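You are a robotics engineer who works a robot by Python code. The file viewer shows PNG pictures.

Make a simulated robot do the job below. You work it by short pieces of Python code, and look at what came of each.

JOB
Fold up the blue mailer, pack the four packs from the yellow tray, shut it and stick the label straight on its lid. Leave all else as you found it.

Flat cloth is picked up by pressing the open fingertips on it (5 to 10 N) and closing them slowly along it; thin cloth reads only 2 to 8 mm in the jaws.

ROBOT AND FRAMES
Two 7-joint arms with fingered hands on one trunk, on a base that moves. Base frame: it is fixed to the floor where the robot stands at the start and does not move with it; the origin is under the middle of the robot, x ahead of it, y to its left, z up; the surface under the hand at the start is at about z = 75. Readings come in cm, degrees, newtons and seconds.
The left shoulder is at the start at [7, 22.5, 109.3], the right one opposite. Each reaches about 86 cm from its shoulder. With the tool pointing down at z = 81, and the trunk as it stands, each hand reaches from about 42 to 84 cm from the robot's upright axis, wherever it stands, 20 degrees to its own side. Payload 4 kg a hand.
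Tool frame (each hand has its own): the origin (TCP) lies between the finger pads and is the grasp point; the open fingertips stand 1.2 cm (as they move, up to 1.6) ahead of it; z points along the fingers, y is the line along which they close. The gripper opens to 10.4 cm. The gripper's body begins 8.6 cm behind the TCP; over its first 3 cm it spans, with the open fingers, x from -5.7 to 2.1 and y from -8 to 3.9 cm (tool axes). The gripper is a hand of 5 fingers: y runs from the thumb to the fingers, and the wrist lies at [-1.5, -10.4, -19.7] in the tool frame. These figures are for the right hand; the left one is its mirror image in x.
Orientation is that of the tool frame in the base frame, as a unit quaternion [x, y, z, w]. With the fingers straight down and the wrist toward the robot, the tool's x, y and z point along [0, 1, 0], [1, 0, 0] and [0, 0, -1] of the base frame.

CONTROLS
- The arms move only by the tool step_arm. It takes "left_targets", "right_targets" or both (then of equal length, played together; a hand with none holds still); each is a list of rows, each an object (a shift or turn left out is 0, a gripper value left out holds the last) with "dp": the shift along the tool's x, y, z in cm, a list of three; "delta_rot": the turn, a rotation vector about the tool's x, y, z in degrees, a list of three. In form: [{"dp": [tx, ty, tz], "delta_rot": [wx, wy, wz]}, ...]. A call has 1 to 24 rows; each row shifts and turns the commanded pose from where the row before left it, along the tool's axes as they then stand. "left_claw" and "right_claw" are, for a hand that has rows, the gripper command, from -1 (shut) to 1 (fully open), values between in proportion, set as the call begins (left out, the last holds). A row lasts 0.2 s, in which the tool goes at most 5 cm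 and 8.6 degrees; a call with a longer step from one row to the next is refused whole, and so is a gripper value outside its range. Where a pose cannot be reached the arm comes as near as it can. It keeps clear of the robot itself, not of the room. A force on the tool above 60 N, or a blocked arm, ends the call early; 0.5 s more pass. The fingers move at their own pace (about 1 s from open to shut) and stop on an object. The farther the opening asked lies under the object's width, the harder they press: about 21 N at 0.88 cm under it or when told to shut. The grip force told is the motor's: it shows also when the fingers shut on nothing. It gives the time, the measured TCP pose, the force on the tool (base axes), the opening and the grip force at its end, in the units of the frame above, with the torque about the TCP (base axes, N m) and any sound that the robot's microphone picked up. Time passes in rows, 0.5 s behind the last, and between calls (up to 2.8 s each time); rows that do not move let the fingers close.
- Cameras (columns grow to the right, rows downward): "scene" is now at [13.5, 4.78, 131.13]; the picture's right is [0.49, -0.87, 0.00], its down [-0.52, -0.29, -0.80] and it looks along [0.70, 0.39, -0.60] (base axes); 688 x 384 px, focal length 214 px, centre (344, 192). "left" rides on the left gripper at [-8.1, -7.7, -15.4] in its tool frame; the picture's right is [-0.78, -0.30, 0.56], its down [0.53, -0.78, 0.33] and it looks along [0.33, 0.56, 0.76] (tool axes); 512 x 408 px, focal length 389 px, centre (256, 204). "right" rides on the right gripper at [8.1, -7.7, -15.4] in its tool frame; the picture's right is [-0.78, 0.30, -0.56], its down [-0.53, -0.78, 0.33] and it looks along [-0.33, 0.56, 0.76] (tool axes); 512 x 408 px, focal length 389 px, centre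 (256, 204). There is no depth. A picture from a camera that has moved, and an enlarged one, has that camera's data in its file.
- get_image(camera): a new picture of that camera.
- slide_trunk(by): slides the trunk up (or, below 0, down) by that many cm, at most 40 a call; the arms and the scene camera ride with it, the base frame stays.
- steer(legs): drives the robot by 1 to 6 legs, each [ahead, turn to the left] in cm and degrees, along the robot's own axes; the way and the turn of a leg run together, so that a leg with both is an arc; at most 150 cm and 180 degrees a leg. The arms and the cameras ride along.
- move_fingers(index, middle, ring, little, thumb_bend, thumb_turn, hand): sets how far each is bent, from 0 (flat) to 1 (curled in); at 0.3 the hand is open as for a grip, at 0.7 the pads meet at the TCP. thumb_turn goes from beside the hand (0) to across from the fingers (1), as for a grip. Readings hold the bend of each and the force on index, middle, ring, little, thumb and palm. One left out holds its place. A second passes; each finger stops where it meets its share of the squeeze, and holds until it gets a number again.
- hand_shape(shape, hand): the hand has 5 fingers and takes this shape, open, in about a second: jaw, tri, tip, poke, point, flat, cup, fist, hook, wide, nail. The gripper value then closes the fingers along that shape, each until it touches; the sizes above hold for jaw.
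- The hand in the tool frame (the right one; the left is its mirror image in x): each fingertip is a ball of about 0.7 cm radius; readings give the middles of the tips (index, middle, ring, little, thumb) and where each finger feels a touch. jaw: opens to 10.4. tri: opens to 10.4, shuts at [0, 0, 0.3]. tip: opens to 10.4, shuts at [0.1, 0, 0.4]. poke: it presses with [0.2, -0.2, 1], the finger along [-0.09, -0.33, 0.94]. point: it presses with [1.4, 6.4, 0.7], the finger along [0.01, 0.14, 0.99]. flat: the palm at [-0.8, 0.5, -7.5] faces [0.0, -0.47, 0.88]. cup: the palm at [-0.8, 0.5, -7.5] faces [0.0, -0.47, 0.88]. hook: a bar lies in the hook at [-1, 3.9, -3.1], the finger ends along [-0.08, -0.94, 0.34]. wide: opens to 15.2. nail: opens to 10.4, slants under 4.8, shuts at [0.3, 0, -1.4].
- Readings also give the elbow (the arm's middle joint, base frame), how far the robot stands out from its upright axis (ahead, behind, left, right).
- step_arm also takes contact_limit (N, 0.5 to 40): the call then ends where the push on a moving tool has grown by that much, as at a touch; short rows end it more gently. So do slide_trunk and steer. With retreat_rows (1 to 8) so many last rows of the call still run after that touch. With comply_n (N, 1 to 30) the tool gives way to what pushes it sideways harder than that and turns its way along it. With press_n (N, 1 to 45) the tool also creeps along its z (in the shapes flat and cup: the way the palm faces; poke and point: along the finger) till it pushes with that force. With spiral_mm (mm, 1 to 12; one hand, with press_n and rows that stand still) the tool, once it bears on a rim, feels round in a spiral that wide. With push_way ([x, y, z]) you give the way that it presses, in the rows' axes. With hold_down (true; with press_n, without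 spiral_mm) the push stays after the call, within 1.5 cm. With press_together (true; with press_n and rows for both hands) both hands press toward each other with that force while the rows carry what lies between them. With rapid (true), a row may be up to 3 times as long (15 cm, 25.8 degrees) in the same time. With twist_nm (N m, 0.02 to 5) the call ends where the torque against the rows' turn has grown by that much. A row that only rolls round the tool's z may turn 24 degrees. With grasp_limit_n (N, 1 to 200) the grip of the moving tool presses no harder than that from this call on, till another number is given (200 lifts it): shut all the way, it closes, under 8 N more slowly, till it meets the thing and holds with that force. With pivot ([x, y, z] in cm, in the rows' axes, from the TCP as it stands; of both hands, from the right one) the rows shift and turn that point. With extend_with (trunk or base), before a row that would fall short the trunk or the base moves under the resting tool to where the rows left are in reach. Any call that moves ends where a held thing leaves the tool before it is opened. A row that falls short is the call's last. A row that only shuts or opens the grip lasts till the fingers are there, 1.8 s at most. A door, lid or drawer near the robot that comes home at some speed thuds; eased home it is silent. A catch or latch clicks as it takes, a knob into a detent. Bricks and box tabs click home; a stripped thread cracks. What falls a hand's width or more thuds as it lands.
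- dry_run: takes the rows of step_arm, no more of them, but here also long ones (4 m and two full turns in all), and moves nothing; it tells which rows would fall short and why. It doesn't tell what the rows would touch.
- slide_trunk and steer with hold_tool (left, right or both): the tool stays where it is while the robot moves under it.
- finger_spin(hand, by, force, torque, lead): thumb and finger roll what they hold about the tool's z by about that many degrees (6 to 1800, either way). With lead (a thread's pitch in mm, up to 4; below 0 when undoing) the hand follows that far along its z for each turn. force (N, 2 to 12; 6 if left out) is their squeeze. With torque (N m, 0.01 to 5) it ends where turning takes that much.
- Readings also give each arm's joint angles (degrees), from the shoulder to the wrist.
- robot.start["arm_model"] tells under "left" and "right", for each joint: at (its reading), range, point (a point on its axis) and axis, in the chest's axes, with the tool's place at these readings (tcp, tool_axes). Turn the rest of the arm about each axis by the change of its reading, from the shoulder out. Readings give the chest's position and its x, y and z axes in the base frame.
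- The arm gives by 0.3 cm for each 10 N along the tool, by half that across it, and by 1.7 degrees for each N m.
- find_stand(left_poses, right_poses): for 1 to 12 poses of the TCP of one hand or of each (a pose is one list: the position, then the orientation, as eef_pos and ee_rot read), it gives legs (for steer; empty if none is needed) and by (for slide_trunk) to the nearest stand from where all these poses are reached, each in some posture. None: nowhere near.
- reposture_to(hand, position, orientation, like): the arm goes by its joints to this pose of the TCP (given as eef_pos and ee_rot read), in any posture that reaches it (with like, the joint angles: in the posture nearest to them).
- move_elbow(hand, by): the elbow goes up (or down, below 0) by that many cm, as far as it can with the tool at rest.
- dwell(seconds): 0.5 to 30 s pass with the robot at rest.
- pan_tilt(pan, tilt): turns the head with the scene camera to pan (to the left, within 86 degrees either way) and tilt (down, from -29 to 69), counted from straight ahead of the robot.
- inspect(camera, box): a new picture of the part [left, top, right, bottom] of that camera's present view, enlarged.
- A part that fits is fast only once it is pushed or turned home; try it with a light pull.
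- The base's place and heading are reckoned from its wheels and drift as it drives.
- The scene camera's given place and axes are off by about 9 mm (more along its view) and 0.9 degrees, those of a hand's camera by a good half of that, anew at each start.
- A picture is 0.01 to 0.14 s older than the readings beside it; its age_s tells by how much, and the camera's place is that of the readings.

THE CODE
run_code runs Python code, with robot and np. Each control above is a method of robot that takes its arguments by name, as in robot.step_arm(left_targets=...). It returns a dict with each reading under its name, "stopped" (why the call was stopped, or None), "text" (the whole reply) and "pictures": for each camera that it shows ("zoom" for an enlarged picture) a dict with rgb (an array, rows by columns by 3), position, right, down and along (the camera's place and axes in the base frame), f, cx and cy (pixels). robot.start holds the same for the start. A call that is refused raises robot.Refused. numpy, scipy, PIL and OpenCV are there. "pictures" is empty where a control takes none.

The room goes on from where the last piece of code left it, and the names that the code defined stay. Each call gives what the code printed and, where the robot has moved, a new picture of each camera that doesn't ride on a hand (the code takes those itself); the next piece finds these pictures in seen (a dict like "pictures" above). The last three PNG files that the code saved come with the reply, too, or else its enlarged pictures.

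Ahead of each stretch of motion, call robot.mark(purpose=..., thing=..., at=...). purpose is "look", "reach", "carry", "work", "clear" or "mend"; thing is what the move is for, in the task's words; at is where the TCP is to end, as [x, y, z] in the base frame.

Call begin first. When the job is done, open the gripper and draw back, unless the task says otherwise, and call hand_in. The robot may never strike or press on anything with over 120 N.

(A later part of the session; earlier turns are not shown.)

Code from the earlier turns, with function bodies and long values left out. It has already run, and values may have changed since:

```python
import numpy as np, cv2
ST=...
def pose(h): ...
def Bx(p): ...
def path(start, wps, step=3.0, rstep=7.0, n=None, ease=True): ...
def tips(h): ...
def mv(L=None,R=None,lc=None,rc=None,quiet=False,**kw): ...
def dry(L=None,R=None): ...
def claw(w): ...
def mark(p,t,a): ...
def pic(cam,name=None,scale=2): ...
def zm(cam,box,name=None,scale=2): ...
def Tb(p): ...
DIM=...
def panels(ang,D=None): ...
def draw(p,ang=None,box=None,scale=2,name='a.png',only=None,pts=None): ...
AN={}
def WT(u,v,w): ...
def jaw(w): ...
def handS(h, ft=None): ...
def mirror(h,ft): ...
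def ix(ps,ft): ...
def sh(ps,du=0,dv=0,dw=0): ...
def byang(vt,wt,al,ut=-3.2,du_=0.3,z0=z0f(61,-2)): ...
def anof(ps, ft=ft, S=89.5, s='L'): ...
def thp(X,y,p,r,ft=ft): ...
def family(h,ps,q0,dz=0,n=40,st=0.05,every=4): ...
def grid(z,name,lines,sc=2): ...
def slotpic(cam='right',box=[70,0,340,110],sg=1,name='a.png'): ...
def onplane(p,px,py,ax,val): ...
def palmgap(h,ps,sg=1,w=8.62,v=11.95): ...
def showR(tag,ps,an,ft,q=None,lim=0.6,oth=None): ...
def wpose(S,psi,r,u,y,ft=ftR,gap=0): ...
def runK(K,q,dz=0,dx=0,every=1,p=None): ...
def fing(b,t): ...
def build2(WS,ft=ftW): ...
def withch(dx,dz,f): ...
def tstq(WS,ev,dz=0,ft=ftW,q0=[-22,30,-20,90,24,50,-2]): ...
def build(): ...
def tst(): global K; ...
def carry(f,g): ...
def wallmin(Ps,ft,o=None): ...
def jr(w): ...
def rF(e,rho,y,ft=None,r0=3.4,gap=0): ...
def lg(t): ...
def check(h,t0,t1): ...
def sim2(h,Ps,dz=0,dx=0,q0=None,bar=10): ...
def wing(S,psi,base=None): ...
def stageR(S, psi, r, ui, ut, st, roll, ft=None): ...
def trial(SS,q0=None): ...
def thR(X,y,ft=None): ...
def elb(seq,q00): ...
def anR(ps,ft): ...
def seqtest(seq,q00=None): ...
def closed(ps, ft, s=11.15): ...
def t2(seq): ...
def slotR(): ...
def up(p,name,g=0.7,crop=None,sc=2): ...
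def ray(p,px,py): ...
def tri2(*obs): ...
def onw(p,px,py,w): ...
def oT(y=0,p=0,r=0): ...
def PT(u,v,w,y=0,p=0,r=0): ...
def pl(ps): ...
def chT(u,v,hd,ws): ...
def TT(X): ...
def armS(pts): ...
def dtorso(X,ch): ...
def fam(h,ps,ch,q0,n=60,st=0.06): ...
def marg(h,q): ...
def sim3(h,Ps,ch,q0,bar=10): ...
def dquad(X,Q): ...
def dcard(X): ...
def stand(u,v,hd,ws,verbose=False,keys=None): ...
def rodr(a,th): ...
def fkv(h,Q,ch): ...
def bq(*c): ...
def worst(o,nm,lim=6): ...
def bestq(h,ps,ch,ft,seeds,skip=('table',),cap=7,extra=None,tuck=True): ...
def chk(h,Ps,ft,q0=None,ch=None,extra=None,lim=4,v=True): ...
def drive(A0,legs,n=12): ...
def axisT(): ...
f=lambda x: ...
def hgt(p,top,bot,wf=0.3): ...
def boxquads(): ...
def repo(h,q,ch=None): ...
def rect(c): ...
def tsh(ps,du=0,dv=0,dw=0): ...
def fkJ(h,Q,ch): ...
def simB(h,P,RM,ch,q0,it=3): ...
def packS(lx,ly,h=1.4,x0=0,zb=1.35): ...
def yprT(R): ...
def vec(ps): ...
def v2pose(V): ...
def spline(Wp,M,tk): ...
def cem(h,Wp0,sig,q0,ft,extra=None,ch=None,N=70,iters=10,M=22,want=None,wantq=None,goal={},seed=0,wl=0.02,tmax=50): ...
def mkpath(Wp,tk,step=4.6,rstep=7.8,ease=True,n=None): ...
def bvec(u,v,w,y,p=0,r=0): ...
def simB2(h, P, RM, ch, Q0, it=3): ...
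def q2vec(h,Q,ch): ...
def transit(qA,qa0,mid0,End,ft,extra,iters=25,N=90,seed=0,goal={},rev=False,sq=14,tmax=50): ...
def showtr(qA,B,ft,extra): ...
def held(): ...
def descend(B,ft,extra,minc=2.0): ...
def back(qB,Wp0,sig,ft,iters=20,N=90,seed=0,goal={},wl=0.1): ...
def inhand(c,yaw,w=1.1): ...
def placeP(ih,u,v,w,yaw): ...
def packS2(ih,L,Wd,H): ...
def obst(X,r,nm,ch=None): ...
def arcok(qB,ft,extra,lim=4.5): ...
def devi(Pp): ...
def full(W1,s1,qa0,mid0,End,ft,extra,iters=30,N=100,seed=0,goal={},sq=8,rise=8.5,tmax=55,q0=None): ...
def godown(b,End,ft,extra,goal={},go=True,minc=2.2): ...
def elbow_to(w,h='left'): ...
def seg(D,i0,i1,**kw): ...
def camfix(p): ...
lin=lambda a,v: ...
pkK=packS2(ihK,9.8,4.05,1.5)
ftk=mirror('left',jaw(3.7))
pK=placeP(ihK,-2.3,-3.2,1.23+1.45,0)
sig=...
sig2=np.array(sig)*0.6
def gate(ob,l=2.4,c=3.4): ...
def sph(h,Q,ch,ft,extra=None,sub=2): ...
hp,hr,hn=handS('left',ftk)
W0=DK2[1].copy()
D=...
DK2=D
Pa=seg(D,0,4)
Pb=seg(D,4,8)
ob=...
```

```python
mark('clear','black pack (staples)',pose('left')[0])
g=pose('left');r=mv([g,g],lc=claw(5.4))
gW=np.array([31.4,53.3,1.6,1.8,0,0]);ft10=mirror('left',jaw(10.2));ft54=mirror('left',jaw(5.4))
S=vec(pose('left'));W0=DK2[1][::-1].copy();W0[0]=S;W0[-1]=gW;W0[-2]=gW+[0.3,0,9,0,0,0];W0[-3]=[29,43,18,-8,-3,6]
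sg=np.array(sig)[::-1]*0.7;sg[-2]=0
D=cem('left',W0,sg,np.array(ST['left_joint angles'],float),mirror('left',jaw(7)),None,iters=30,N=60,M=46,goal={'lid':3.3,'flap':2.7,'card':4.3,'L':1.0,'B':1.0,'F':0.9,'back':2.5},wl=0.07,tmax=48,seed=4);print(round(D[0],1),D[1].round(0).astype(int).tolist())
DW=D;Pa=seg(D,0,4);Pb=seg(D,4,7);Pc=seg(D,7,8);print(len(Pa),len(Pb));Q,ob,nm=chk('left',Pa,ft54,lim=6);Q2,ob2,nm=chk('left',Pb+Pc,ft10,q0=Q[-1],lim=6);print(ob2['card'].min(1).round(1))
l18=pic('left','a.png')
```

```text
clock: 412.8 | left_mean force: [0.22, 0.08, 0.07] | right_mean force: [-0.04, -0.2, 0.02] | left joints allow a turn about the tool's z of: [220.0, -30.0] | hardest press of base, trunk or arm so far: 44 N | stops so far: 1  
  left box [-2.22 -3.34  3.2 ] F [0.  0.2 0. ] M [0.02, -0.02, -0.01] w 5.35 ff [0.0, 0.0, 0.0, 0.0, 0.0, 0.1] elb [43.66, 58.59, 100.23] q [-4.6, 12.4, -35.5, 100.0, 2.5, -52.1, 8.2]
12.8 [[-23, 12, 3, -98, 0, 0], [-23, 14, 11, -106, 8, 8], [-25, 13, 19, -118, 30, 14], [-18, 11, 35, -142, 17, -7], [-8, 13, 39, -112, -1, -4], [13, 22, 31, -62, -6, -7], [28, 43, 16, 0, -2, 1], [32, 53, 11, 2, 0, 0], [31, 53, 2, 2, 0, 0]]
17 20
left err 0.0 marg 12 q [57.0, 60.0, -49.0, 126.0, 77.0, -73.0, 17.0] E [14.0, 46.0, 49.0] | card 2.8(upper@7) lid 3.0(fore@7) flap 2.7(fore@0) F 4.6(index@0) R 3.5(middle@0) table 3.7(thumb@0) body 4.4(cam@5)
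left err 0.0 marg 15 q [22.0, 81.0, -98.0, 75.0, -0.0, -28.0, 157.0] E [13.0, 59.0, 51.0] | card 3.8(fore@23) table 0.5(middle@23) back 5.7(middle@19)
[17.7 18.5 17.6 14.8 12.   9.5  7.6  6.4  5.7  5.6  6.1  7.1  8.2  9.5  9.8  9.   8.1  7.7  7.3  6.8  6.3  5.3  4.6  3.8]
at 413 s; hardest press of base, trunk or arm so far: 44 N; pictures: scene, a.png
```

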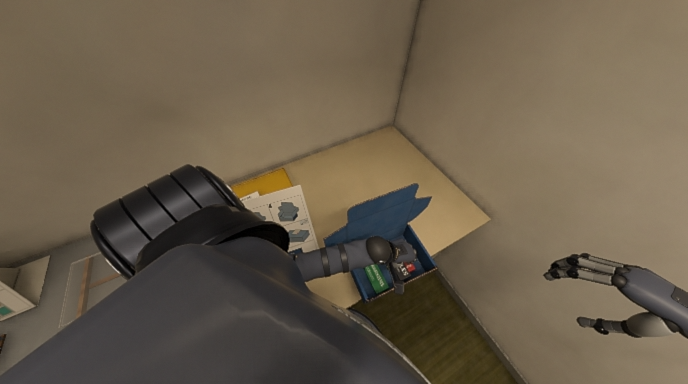

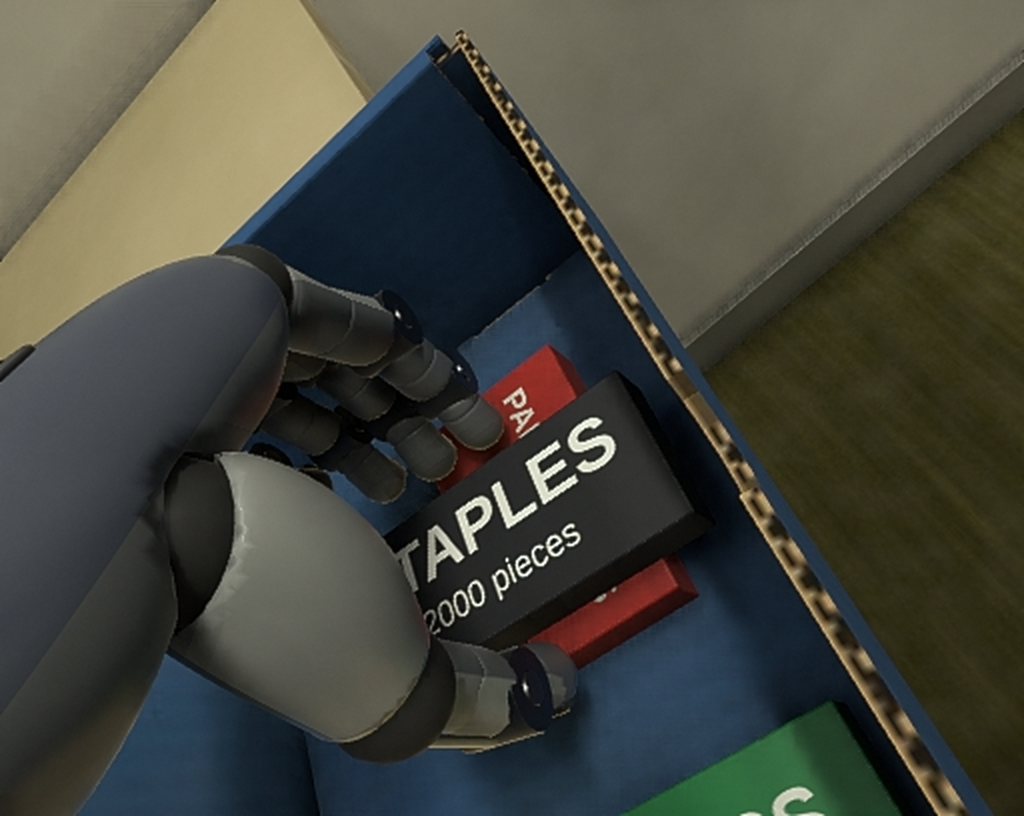

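```python
W1=DW[1].copy();W1[1:5]=DK2[1][::-1][1:5];Dx=(0,W1,0,DW[3]);Pa=seg(Dx,0,4);Pb=seg(Dx,4,7);Pc=seg(Dx,7,8);Q,ob,nm=chk('left',Pa,ft54,lim=6);Q2,ob2,nm=chk('left',Pb+Pc,ft10,q0=Q[-1],lim=6)
if gate(ob,2.4,2.8) and dry(Pa):
    mark('reach','white pack (index cards)',WT(*gW[:3]))
    r=mv(Pa);r19=pic('right');draw(r19,name='c.png');l19=pic('left','b.png')
    Q,ob,nm=chk('left',Pb,ft10,lim=6)
    if not r['stopped'] and gate(ob,2.5,4) and dry(Pb): r=mv(Pb,lc=claw(10.2))
    print(Tb(ST['left_elbow']));l20=pic('left','a.png')
```

```text
left err 0.0 marg 11 q [62.0, 65.0, -52.0, 126.0, 89.0, -68.0, 9.0] E [15.0, 48.0, 52.0] | card 3.3(upper@7) lid 2.7(fore@7) flap 2.4(fore@0) F 4.6(index@1) R 3.3(middle@0) table 3.7(thumb@0) body 3.8(cam@5)
left err 0.0 marg 13 q [27.0, 80.0, -105.0, 75.0, -1.0, -28.0, 159.0] E [13.0, 59.0, 51.0] | card 3.8(fore@24) table 0.5(middle@24) back 5.7(middle@20)
dry: every row is in reach
clock: 416.8 | left joints allow a turn about the tool's z of: [190.0, -150.0] | hardest press of base, trunk or arm so far: 44 N | stops so far: 1  
  left box [11.87 -0.29 41.02] F [-0.  -0.1 -0.1] M [0.01, 0.02, -0.01] w 5.35 ff [0.0, 0.0, 0.0, 0.0, 0.1, 0.0] elb [71.27, 55.41, 126.0] q [60.4, 64.2, -50.1, 126.3, 87.9, -70.1, 9.5]
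left err 0.0 marg 17 q [29.0, 96.0, -98.0, 91.0, 9.0, -30.0, 143.0] E [13.0, 63.0, 59.0] | card 5.6(thumb@10) back 5.7(middle@20)
dry: every row is in reach
clock: 421.5 | left joints allow a turn about the tool's z of: [20.0, -140.0] | hardest press of base, trunk or arm so far: 44 N | stops so far: 1  
  left box [49.15 41.91 10.73] F [ 0.2 -0.9 -0.4] M [0.02, -0.02, 0.03] w 9.78 ff [0.1, 0.0, 0.0, 0.0, 0.1, 0.1] elb [67.39, 70.53, 133.67] q [25.7, 95.8, -95.1, 90.1, 9.1, -29.0, 143.3]
[12.49 62.36 58.78]
at 421 s; hardest press of base, trunk or arm so far: 44 N; pictures: scene, c.png, b.png, a.png
```

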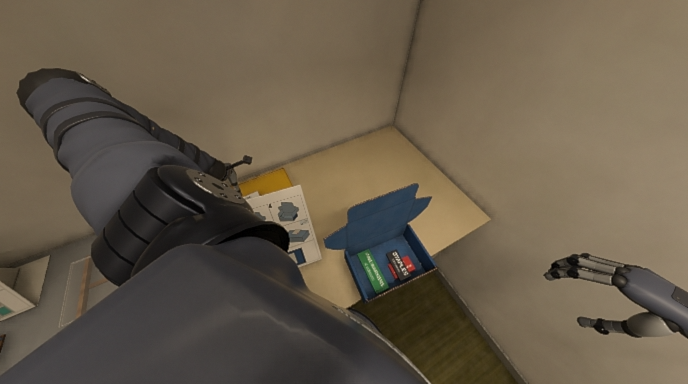

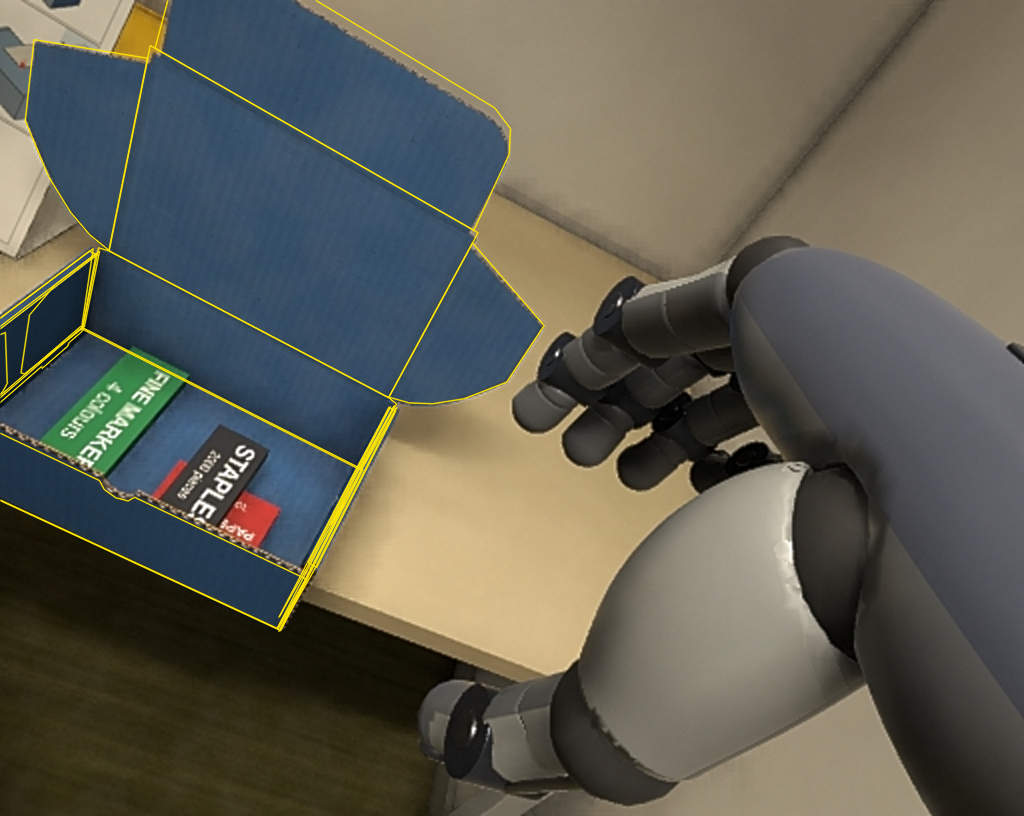

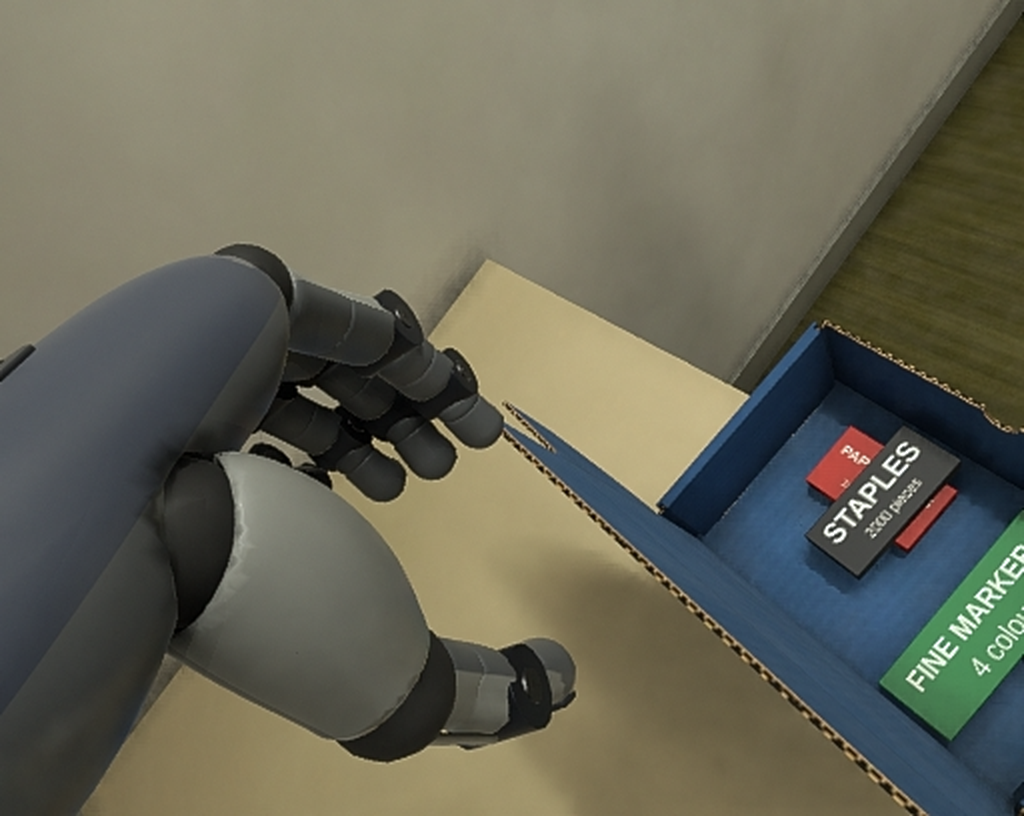

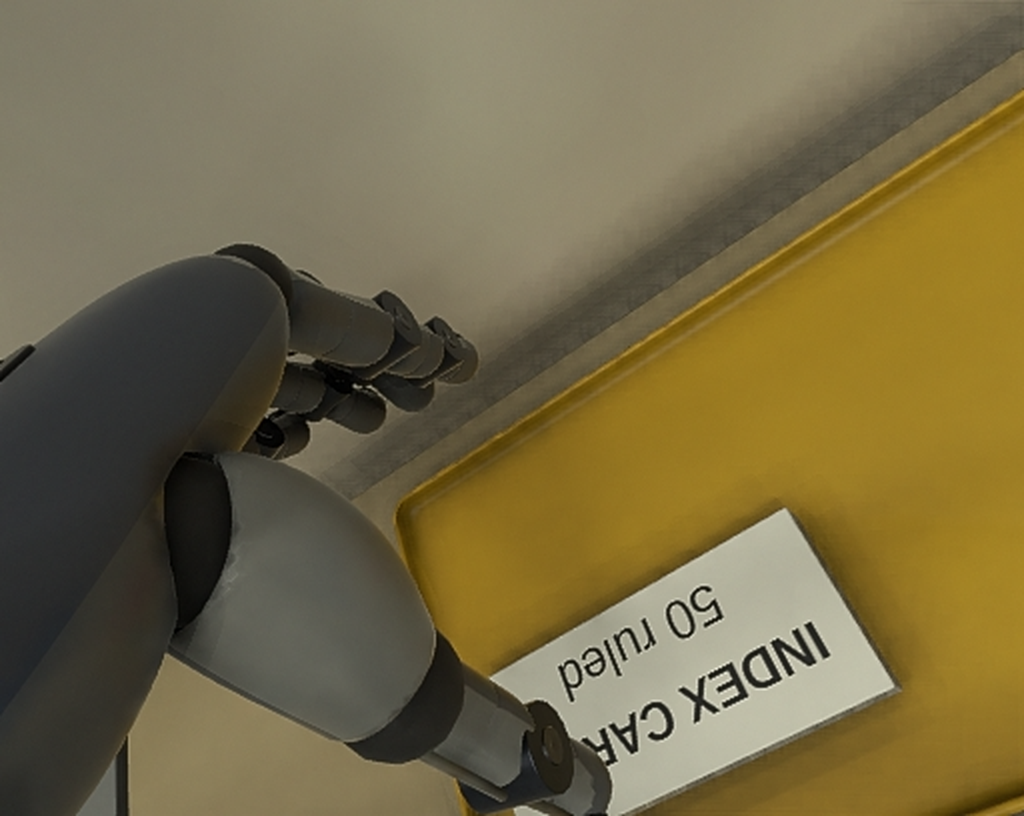

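```python
z=camfix(l20);wp=np.array([onw(z,*x,1.7)[:2] for x in [(784,509),(895,688),(612,815),(490,677)]]);print(wp.round(2))
un=np.interp(53.3,wp[[1,2],1],wp[[1,2],0]);yw=np.degrees(np.arctan2(wp[2,1]-wp[1,1],wp[2,0]-wp[1,0])+np.arctan2(wp[3,1]-wp[0,1],wp[3,0]-wp[0,0]))/2-90
ty=ST['left_fingertips'][4][1];u0=un-0.72-0.45-ty;print(un,yw,ty,u0)
gWp=PT(u0,53.3,1.6,yw,0,0);PL=path(pose('left'),[tsh(gWp,0.2,0,5),tsh(gWp,0,0,1.7)],n=5);Q,ob,nm=chk('left',PL+[gWp],ft10,lim=9)
if ob['card'].min()>3.0 and dry(PL):
    r=mv(PL);l21=pic('left');z=camfix(l21);tp=TT(tips('left'));print(tp.round(2))
    draw(z,name='a.png',only=['F'],pts=[WT(t[0],t[1],1.7) for t in tp[[0,1,2,4]]]+[WT(*x,1.7) for x in wp])
    zs5=zm('scene',[195,130,315,215],'b.png')
```

```text
[[32.28 47.55]
 [26.51 47.25]
 [26.23 56.52]
 [31.76 59.46]]
26.328466437602103 2.132047032487918 -5.85 31.008466437602102
left err 0.0 marg 15 q [22.0, 81.0, -99.0, 76.0, 0.0, -29.0, 157.0] E [13.0, 59.0, 51.0] | card 3.5(fore@5) table 0.5(middle@5) back 5.6(middle@0)
dry: every row is in reach
clock: 422.9 | left joints allow a turn about the tool's z of: [20.0, -120.0] | hardest press of base, trunk or arm so far: 44 N | stops so far: 1  
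  left box [47.98 41.73  3.11] F [0.7 0.2 0. ] M [0.02, -0.01, -0.02] w 9.78 ff [0.0, 0.1, 0.0, 0.0, 0.1, 0.1] elb [68.79, 68.23, 127.57] q [22.3, 83.8, -97.5, 79.6, 1.7, -30.3, 154.3]
[[36.64 52.79  2.75]
 [36.83 54.47  2.67]
 [36.69 56.13  3.17]
 [36.14 57.57  4.83]
 [25.03 52.96  2.99]]
at 423 s; hardest press of base, trunk or arm so far: 44 N; pictures: scene, a.png, b.png
```

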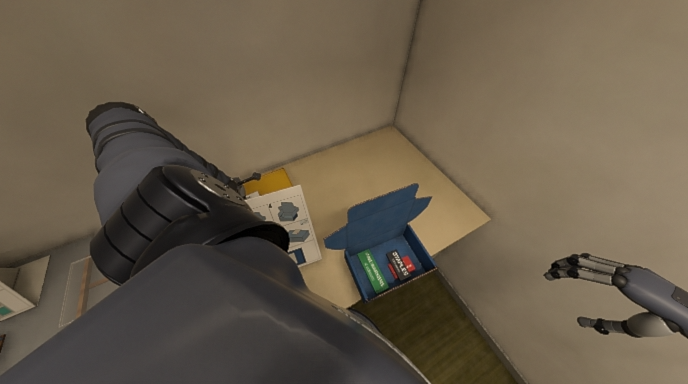

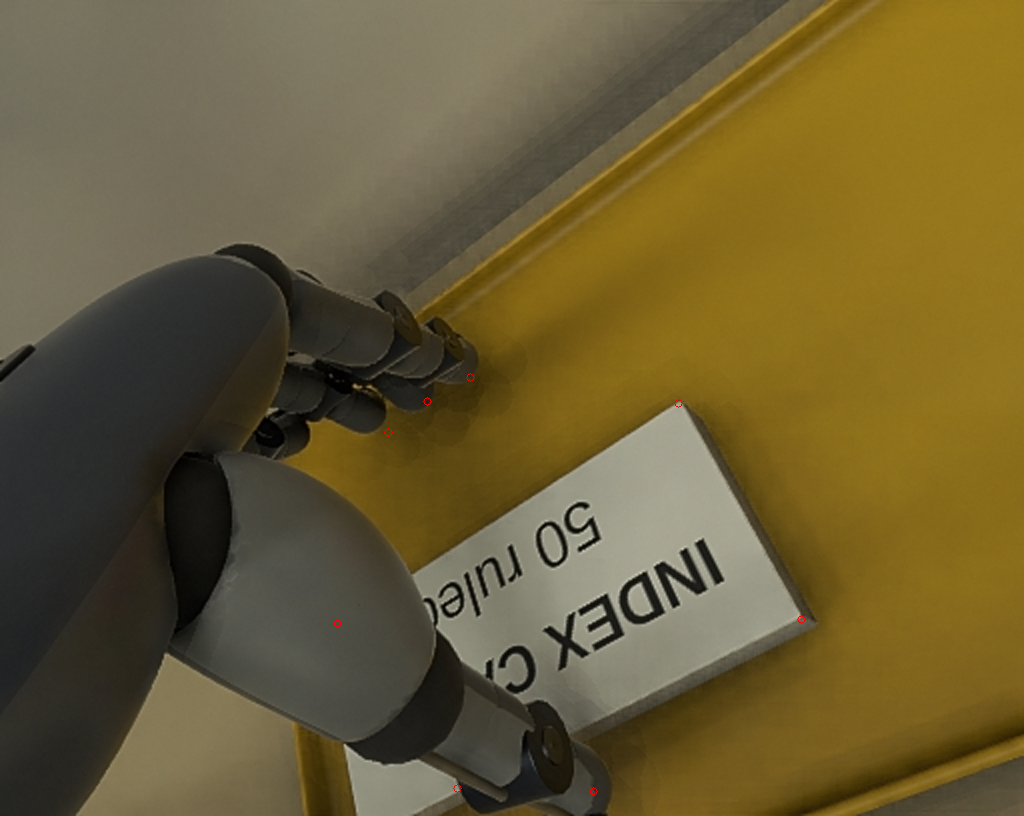

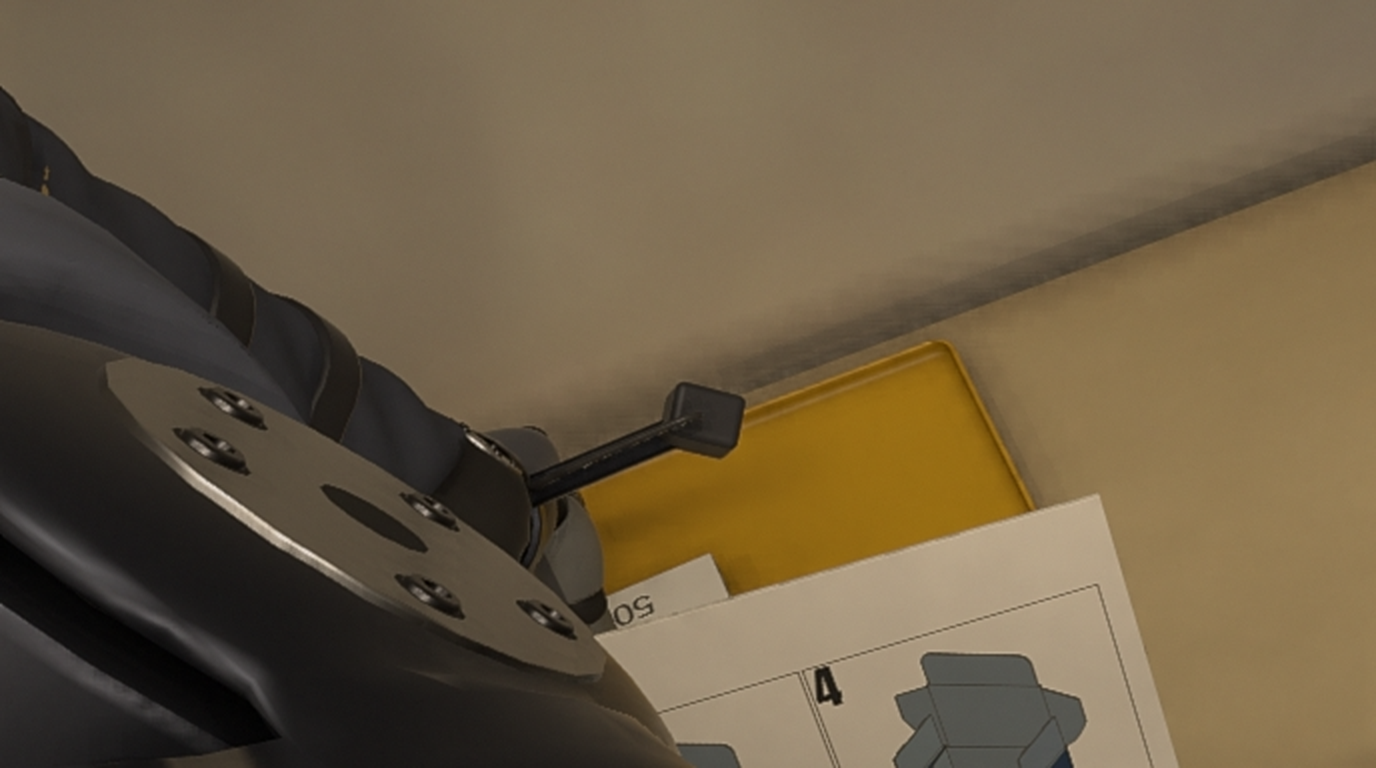

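```python
g=PT(31.1,53.4,1.1,2.1,1.0,0)
r=mv(path(pose('left'),[g],n=4,ease=False),contact_limit=2.5)
print(Tb(ST['left_eef_pos']),TT(tips('left')).round(2))
p=pose('left');w0=Tb(p[0])[2]
if w0<1.95:
    g=(p[0]+[0,0,0.08],p[1]);r=mv([g]*5,lc=claw(4.3),grasp_limit_n=11)
    print(Tb(ST['left_eef_pos']),TT(tips('left')).round(2))
l22=pic('left','a.png')
```

```text
clock: 424.4 | left joints allow a turn about the tool's z of: [20.0, -110.0] | hardest press of base, trunk or arm so far: 44 N | stops so far: 1 | stopped in row 4 (left hand): the force on the tool changed by as much as was asked; the commanded pose now lies on the row's line, as far along as the tool got | STOP: stopped in row 4 (left hand): the force on the tool changed by as much as was asked; the commanded pose now lies on the row's line, as far along as the tool got
  left box [48.24 41.82  1.66] F [-0.1  0.4 -0.2] M [-0.01, -0.01, 0.01] w 9.78 ff [0.0, 0.1, 0.0, 0.0, 0.0, 0.0] elb [69.01, 67.62, 125.94] q [24.7, 80.4, -102.3, 75.7, -1.9, -30.4, 160.0]
[31.14 53.24  1.66] [[36.9  52.87  1.39]
 [37.09 54.55  1.31]
 [36.94 56.21  1.8 ]
 [36.35 57.65  3.44]
 [25.29 53.01  1.45]]
clock: 426.1 | left_mean force: [-0.75, 0.06, 2.66] | left_touch: [[-0.63, 2.82, 0.36], [1.1, 2.67, 0.36], [2.74, 2.62, 0.02], -, [-0.17, -3.32, 0.49]] | right_mean force: [-0.17, 0.07, -0.27] | left joints allow a turn about the tool's z of: [20.0, -110.0] | hardest press of base, trunk or arm so far: 44 N | stops so far: 1  
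  left box [48.13 41.83  1.78] F [-0.1  0.4  2.6] M [-0.07, 0.12, 0.01] w 5.14 ff [5.3, 3.7, 1.6, 0.1, 13.8, 0.0] elb [68.57, 67.35, 126.0] q [24.7, 80.5, -102.3, 75.7, -1.7, -30.0, 159.7]
[31.03 53.26  1.78] [[34.37 52.79  1.39]
 [34.14 54.4   1.42]
 [34.01 56.24  1.83]
 [33.74 57.61  2.98]
 [27.39 53.06  1.41]]
at 426 s; hardest press of base, trunk or arm so far: 44 N; pictures: scene, a.png
```

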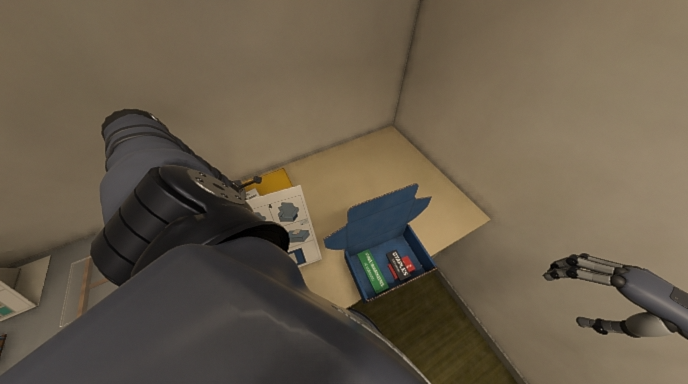

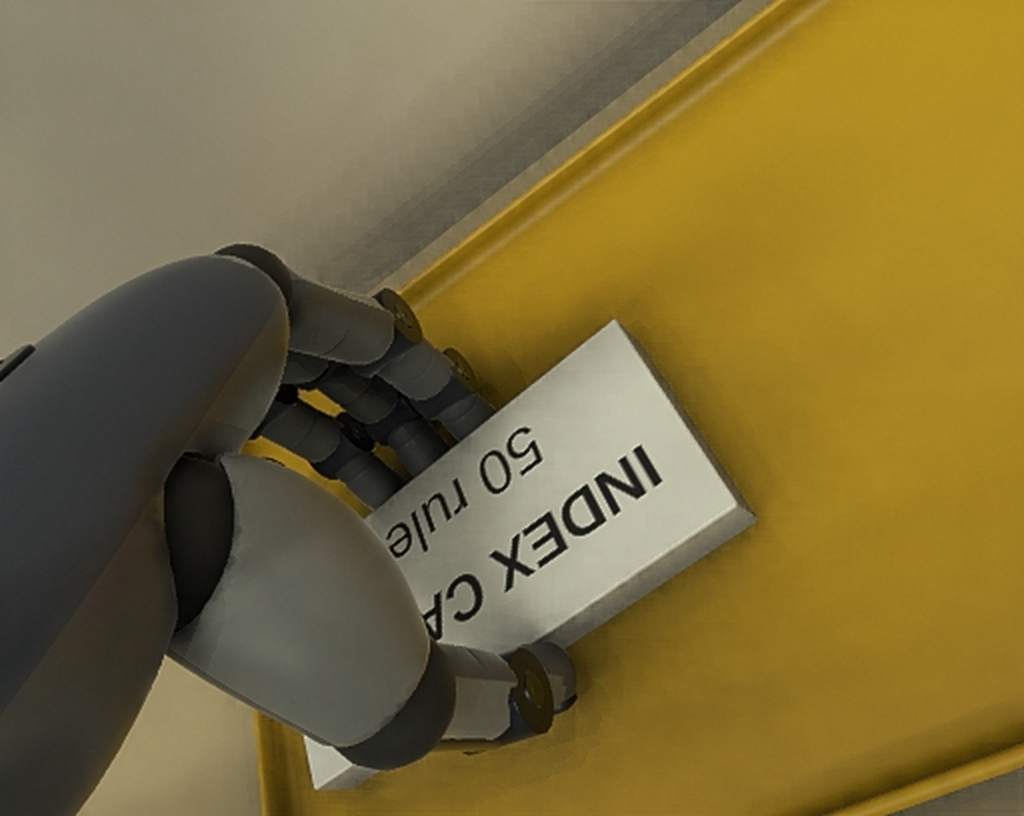

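```python
z=camfix(l22);wp=np.array([onw(z,*x,1.72)[:2] for x in [(614,319),(738,503),(314,787)]]);print(wp.round(2))
d=wp[2]-wp[1];yw=np.degrees(np.arctan2(d[1],d[0]));cw=(wp[0]+wp[2])/2;print(np.linalg.norm(d),yw,cw)
ihW=inhand(cw,yw,1.1);pkW=packS2(ihW,12.7,5.75,1.25);ftw=mirror('left',jaw(5.5))
print('green in box',[Bx(WT(*onw(r19,*x,1.7)))[:2].round(1).tolist() for x in [(135,348),(188,377)]])
pW=placeP(ihW,-0.4,5.1,1.1+1.3,0);EW=vec(pW);print(EW,Bx(pW[0]))
S=vec(pose('left'));W0=DK2[1].copy();W0[0]=S;W0[1]=S+[0.8,0,9,0,0,2];W0[2]=[28,44,18,-6,-3,6];W0[-1]=EW;W0[-2]=EW+[-1,-0.5,9.5,-4,8,3];W0[-3]=[-25,16,23,-119,26,2]
D=cem('left',W0,np.array(sig)*0.7,np.array(ST['left_joint angles'],float),ftw,pkW,iters=30,N=60,M=44,goal={'lid':3.3,'flap':2.9,'card':4.2,'L':1.0,'B':1.0,'F':1.0,'back':2.5},wl=0.07,tmax=52,seed=5);print(round(D[0],1),D[1].round(0).astype(int).tolist())
DW2=D;Pa=seg(D,0,4);Pb=seg(D,4,8);print(len(Pa),len(Pb));Q,ob,nm=chk('left',Pa+Pb,ftw,extra=pkW,lim=6)
```

```text
[[34.49 48.14]
 [28.76 47.41]
 [27.29 60.01]]
12.683812718959906 96.65150620856153 [30.89 54.07]
green in box [[7.4, 7.7], [7.2, 3.1]]
[-21.17  20.66   3.08 -99.25   0.64  -0.21] [-1.23  5.05  3.08]
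13.8 [[31, 53, 2, 2, 1, 0], [32, 51, 11, 3, 1, 1], [26, 44, 17, -17, -4, 5], [16, 23, 30, -54, -12, 3], [-12, 10, 40, -114, -2, -3], [-21, 11, 36, -139, 26, -9], [-26, 15, 23, -119, 33, 1], [-22, 19, 11, -104, 18, 1], [-21, 21, 3, -99, 1, 0]]
21 16
left err 0.0 marg 11 q [-18.0, 20.0, -31.0, 110.0, 4.0, -47.0, 5.0] E [-11.0, 61.0, 28.0] | card 3.7(upper@29) lid 2.6(fore@29) flap 2.7(fore@36) F 1.3(pack@33) B 2.3(pack@36) L 1.6(thumb@36) table 1.6(pack@36) body 3.9(cam@31)
at 426 s; hardest press of base, trunk or arm so far: 44 N; pictures: none, as the robot has not moved
```

```python
if gate(ob,2.4,3.0) and dry(Pa):
    mark('carry','white pack (index cards)',pW[0])
    r=mv(Pa);l23=pic('left','a.png')
    Q,ob,nm=chk('left',Pb,ftw,extra=pkW,lim=6)
    if held() and not r['stopped'] and gate(ob,2.2,2.8) and dry(Pb): r=mv(Pb)
    l24=pic('left');draw(l24,name='b.png',only=['F','B']);r24=pic('right');draw(r24,name='c.png')
```

```text
dry: every row is in reach
clock: 430.8 | left_touch: [[-0.64, 2.76, 0.37], [1.14, 2.74, 0.36], [2.69, 2.59, -0.02], -, [0.07, -3.06, 0.26]] | left joints allow a turn about the tool's z of: [190.0, -170.0] | hardest press of base, trunk or arm so far: 44 N | stops so far: 1  
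  left box [ 8.29 -5.36 39.72] F [ 0.7  0.2 -1.3] M [-0.01, -0.01, 0.0] w 5.1 ff [5.3, 3.8, 1.4, 0.0, 10.7, 0.0] elb [69.67, 47.44, 123.23] q [62.1, 49.2, -52.9, 123.3, 73.1, -78.2, 20.3]
left err 0.0 marg 11 q [-18.0, 20.0, -32.0, 110.0, 3.0, -47.0, 6.0] E [-11.0, 61.0, 28.0] | card 3.6(upper@8) lid 2.6(fore@8) flap 2.6(fore@15) F 1.3(pack@12) B 2.3(pack@15) L 1.6(thumb@15) table 1.6(pack@15) body 3.9(cam@10)
dry: every row is in reach
clock: 434.4 | left_touch: [[-0.7, 2.77, 0.4], [1.12, 2.68, 0.38], [2.59, 2.58, 0.0], -, [-0.08, -2.94, 0.3]] | left joints allow a turn about the tool's z of: [260.0, -30.0] | hardest press of base, trunk or arm so far: 44 N | stops so far: 1  
  left box [-1.14  4.89  3.23] F [-0.1 -0.6 -0.3] M [0.02, 0.0, -0.01] w 5.07 ff [5.1, 3.7, 1.4, 0.0, 10.3, 0.0] elb [44.73, 66.32, 102.49] q [-17.1, 21.2, -32.8, 110.2, 3.4, -46.9, 7.4]
at 434 s; hardest press of base, trunk or arm so far: 44 N; pictures: scene, a.png, b.png, c.png
```

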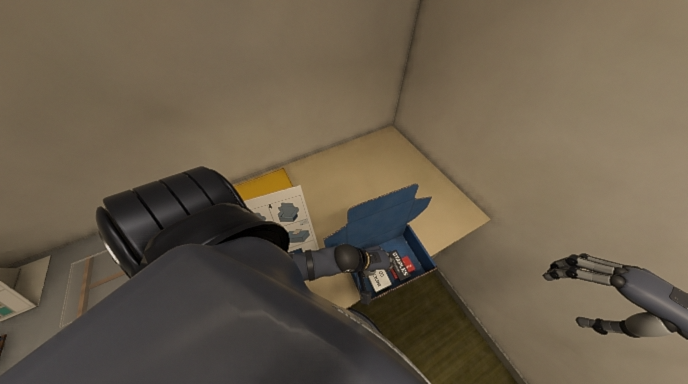

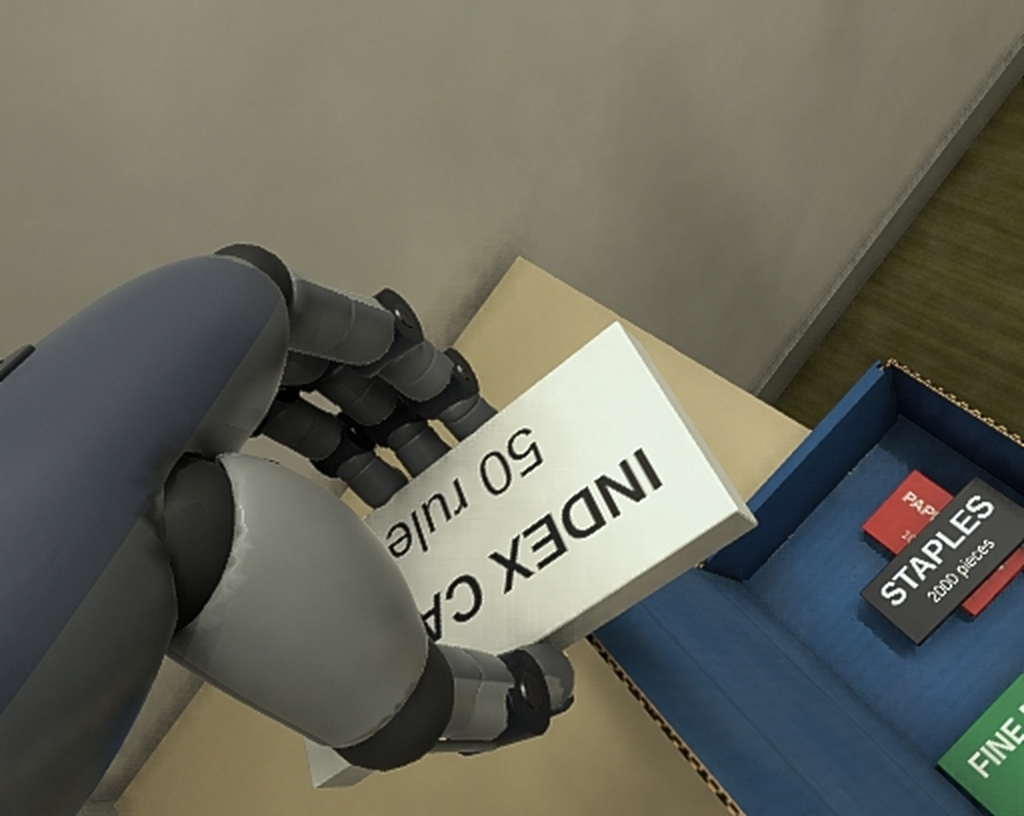

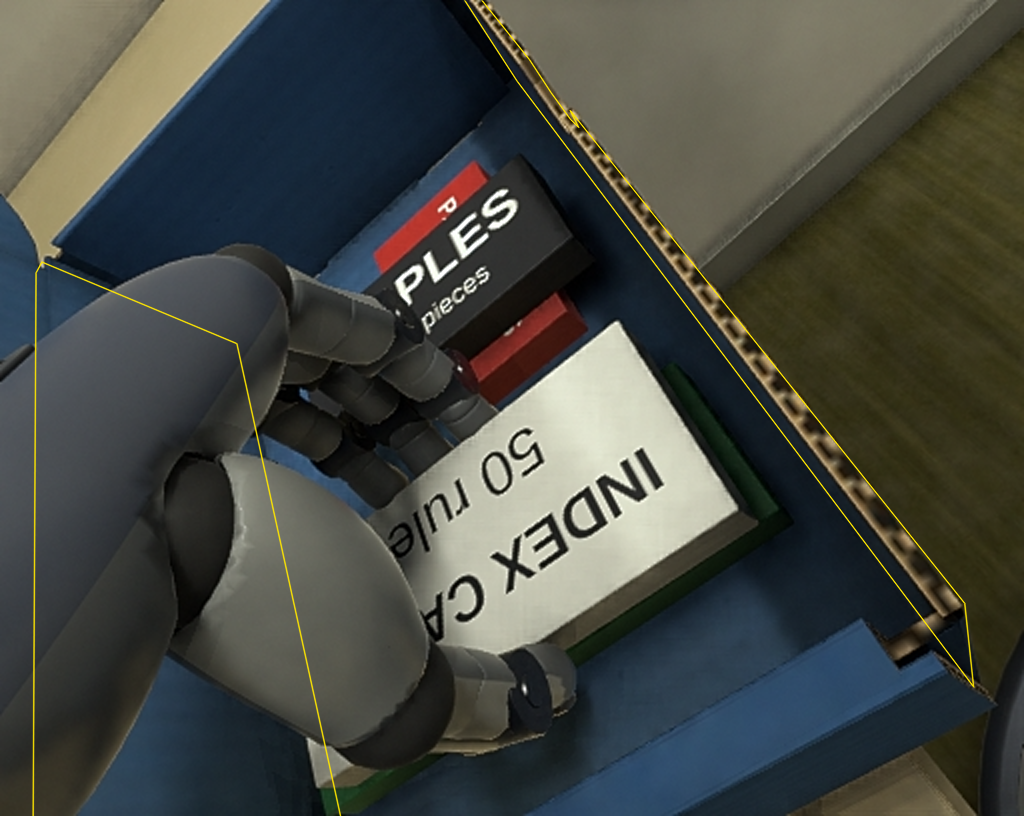

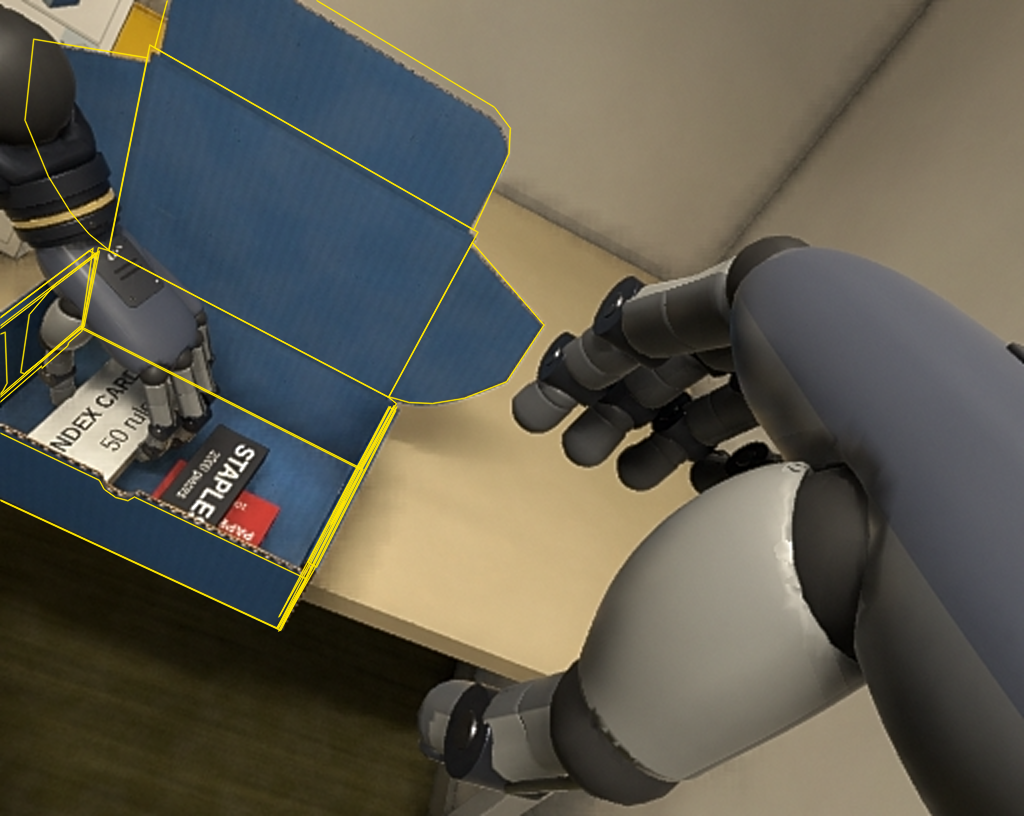

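```python
mark('clear','white pack (index cards)',pose('left')[0])
g=tsh(pose('left'),0,0.1,-0.2);r=mv([g,g],lc=claw(6.8))
l25=pic('left','a.png');zt=zm('scene',[215,155,305,205],'b.png')
print(DIM if 'DIM' in globals() else None)
P=panels(AN);print({k:(type(v),len(v)) for k,v in P.items()})
for k in ('lid','tuck','dL'):
    print(k,[np.round(np.array(x),2).tolist() for x in P[k]])
```

```text
clock: 435.3 | left joints allow a turn about the tool's z of: [260.0, -30.0] | hardest press of base, trunk or arm so far: 44 N | stops so far: 1  
  left box [-1.11  5.13  2.83] F [ 0.8 -0.3 -0.2] M [0.01, -0.02, -0.01] w 6.51 ff [0.1, 0.0, 0.0, 0.0, 0.0, 0.0] elb [44.71, 66.58, 102.77] q [-17.2, 21.1, -32.9, 109.8, 3.0, -46.8, 7.4]
{'a': 8.2, 'b': 12.55, 'fw': 16.21945423140401, 'fv': 12.34, 'ear': 19.90965848334172, 'so': 20.81, 'sp': 21.42, 'inn': 29.322264636870674, 'lc': 16.55, 'lv': 11.57, 'df': 18.71183034704162, 'le': 32.7, 'tk': 40.4, 't': 0.16}
{'base': (<class 'tuple'>, 3), 'F': (<class 'tuple'>, 3), 'B': (<class 'tuple'>, 3), 'lid': (<class 'tuple'>, 3), 'tuck': (<class 'tuple'>, 3), 'eFL': (<class 'tuple'>, 3), 'eBL': (<class 'tuple'>, 3), 'SL': (<class 'tuple'>, 3), 'spL': (<class 'tuple'>, 3), 'inL': (<class 'tuple'>, 3), 'dL': (<class 'tuple'>, 3), 'eFR': (<class 'tuple'>, 3), 'eBR': (<class 'tuple'>, 3), 'SR': (<class 'tuple'>, 3), 'spR': (<class 'tuple'>, 3), 'inR': (<class 'tuple'>, 3), 'dR': (<class 'tuple'>, 3)}
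lid [[[0.06, 0.0, -1.0, 7.95], [0.0, 1.0, 0.0, 0.0], [1.0, 0.0, 0.06, -8.12], [0.0, 0.0, 0.0, 1.0]], [[16.55, -11.57], [32.7, -11.57], [32.7, 11.57], [16.55, 11.57]], [0, 0, 0, 0]]
tuck [[[0.06, 0.0, -1.0, 7.95], [0.0, 1.0, 0.0, 0.0], [1.0, 0.0, 0.06, -8.12], [0.0, 0.0, 0.0, 1.0]], [[32.7, -11.25], [38.4, -10.95], [39.8, -10.3], [40.4, -8.9], [40.4, 8.9], [39.8, 10.3], [38.4, 10.95], [32.7, 11.25]], [1, 0, 0, 1, 0, 0, 1, 0]]
dL [[[0.06, 0.01, -1.0, 7.8], [0.0, 1.0, 0.01, -0.0], [1.0, -0.0, 0.06, -8.11], [0.0, 0.0, 0.0, 1.0]], [[16.6, 11.57], [17.05, 13.17], [18.05, 14.77], [19.95, 16.67], [23.2, 18.71], [29.0, 18.71], [31.85, 11.57]], [0, 0, 0, 0, 1, 1, 0]]
at 435 s; hardest press of base, trunk or arm so far: 44 N; pictures: scene, a.png, b.png
```

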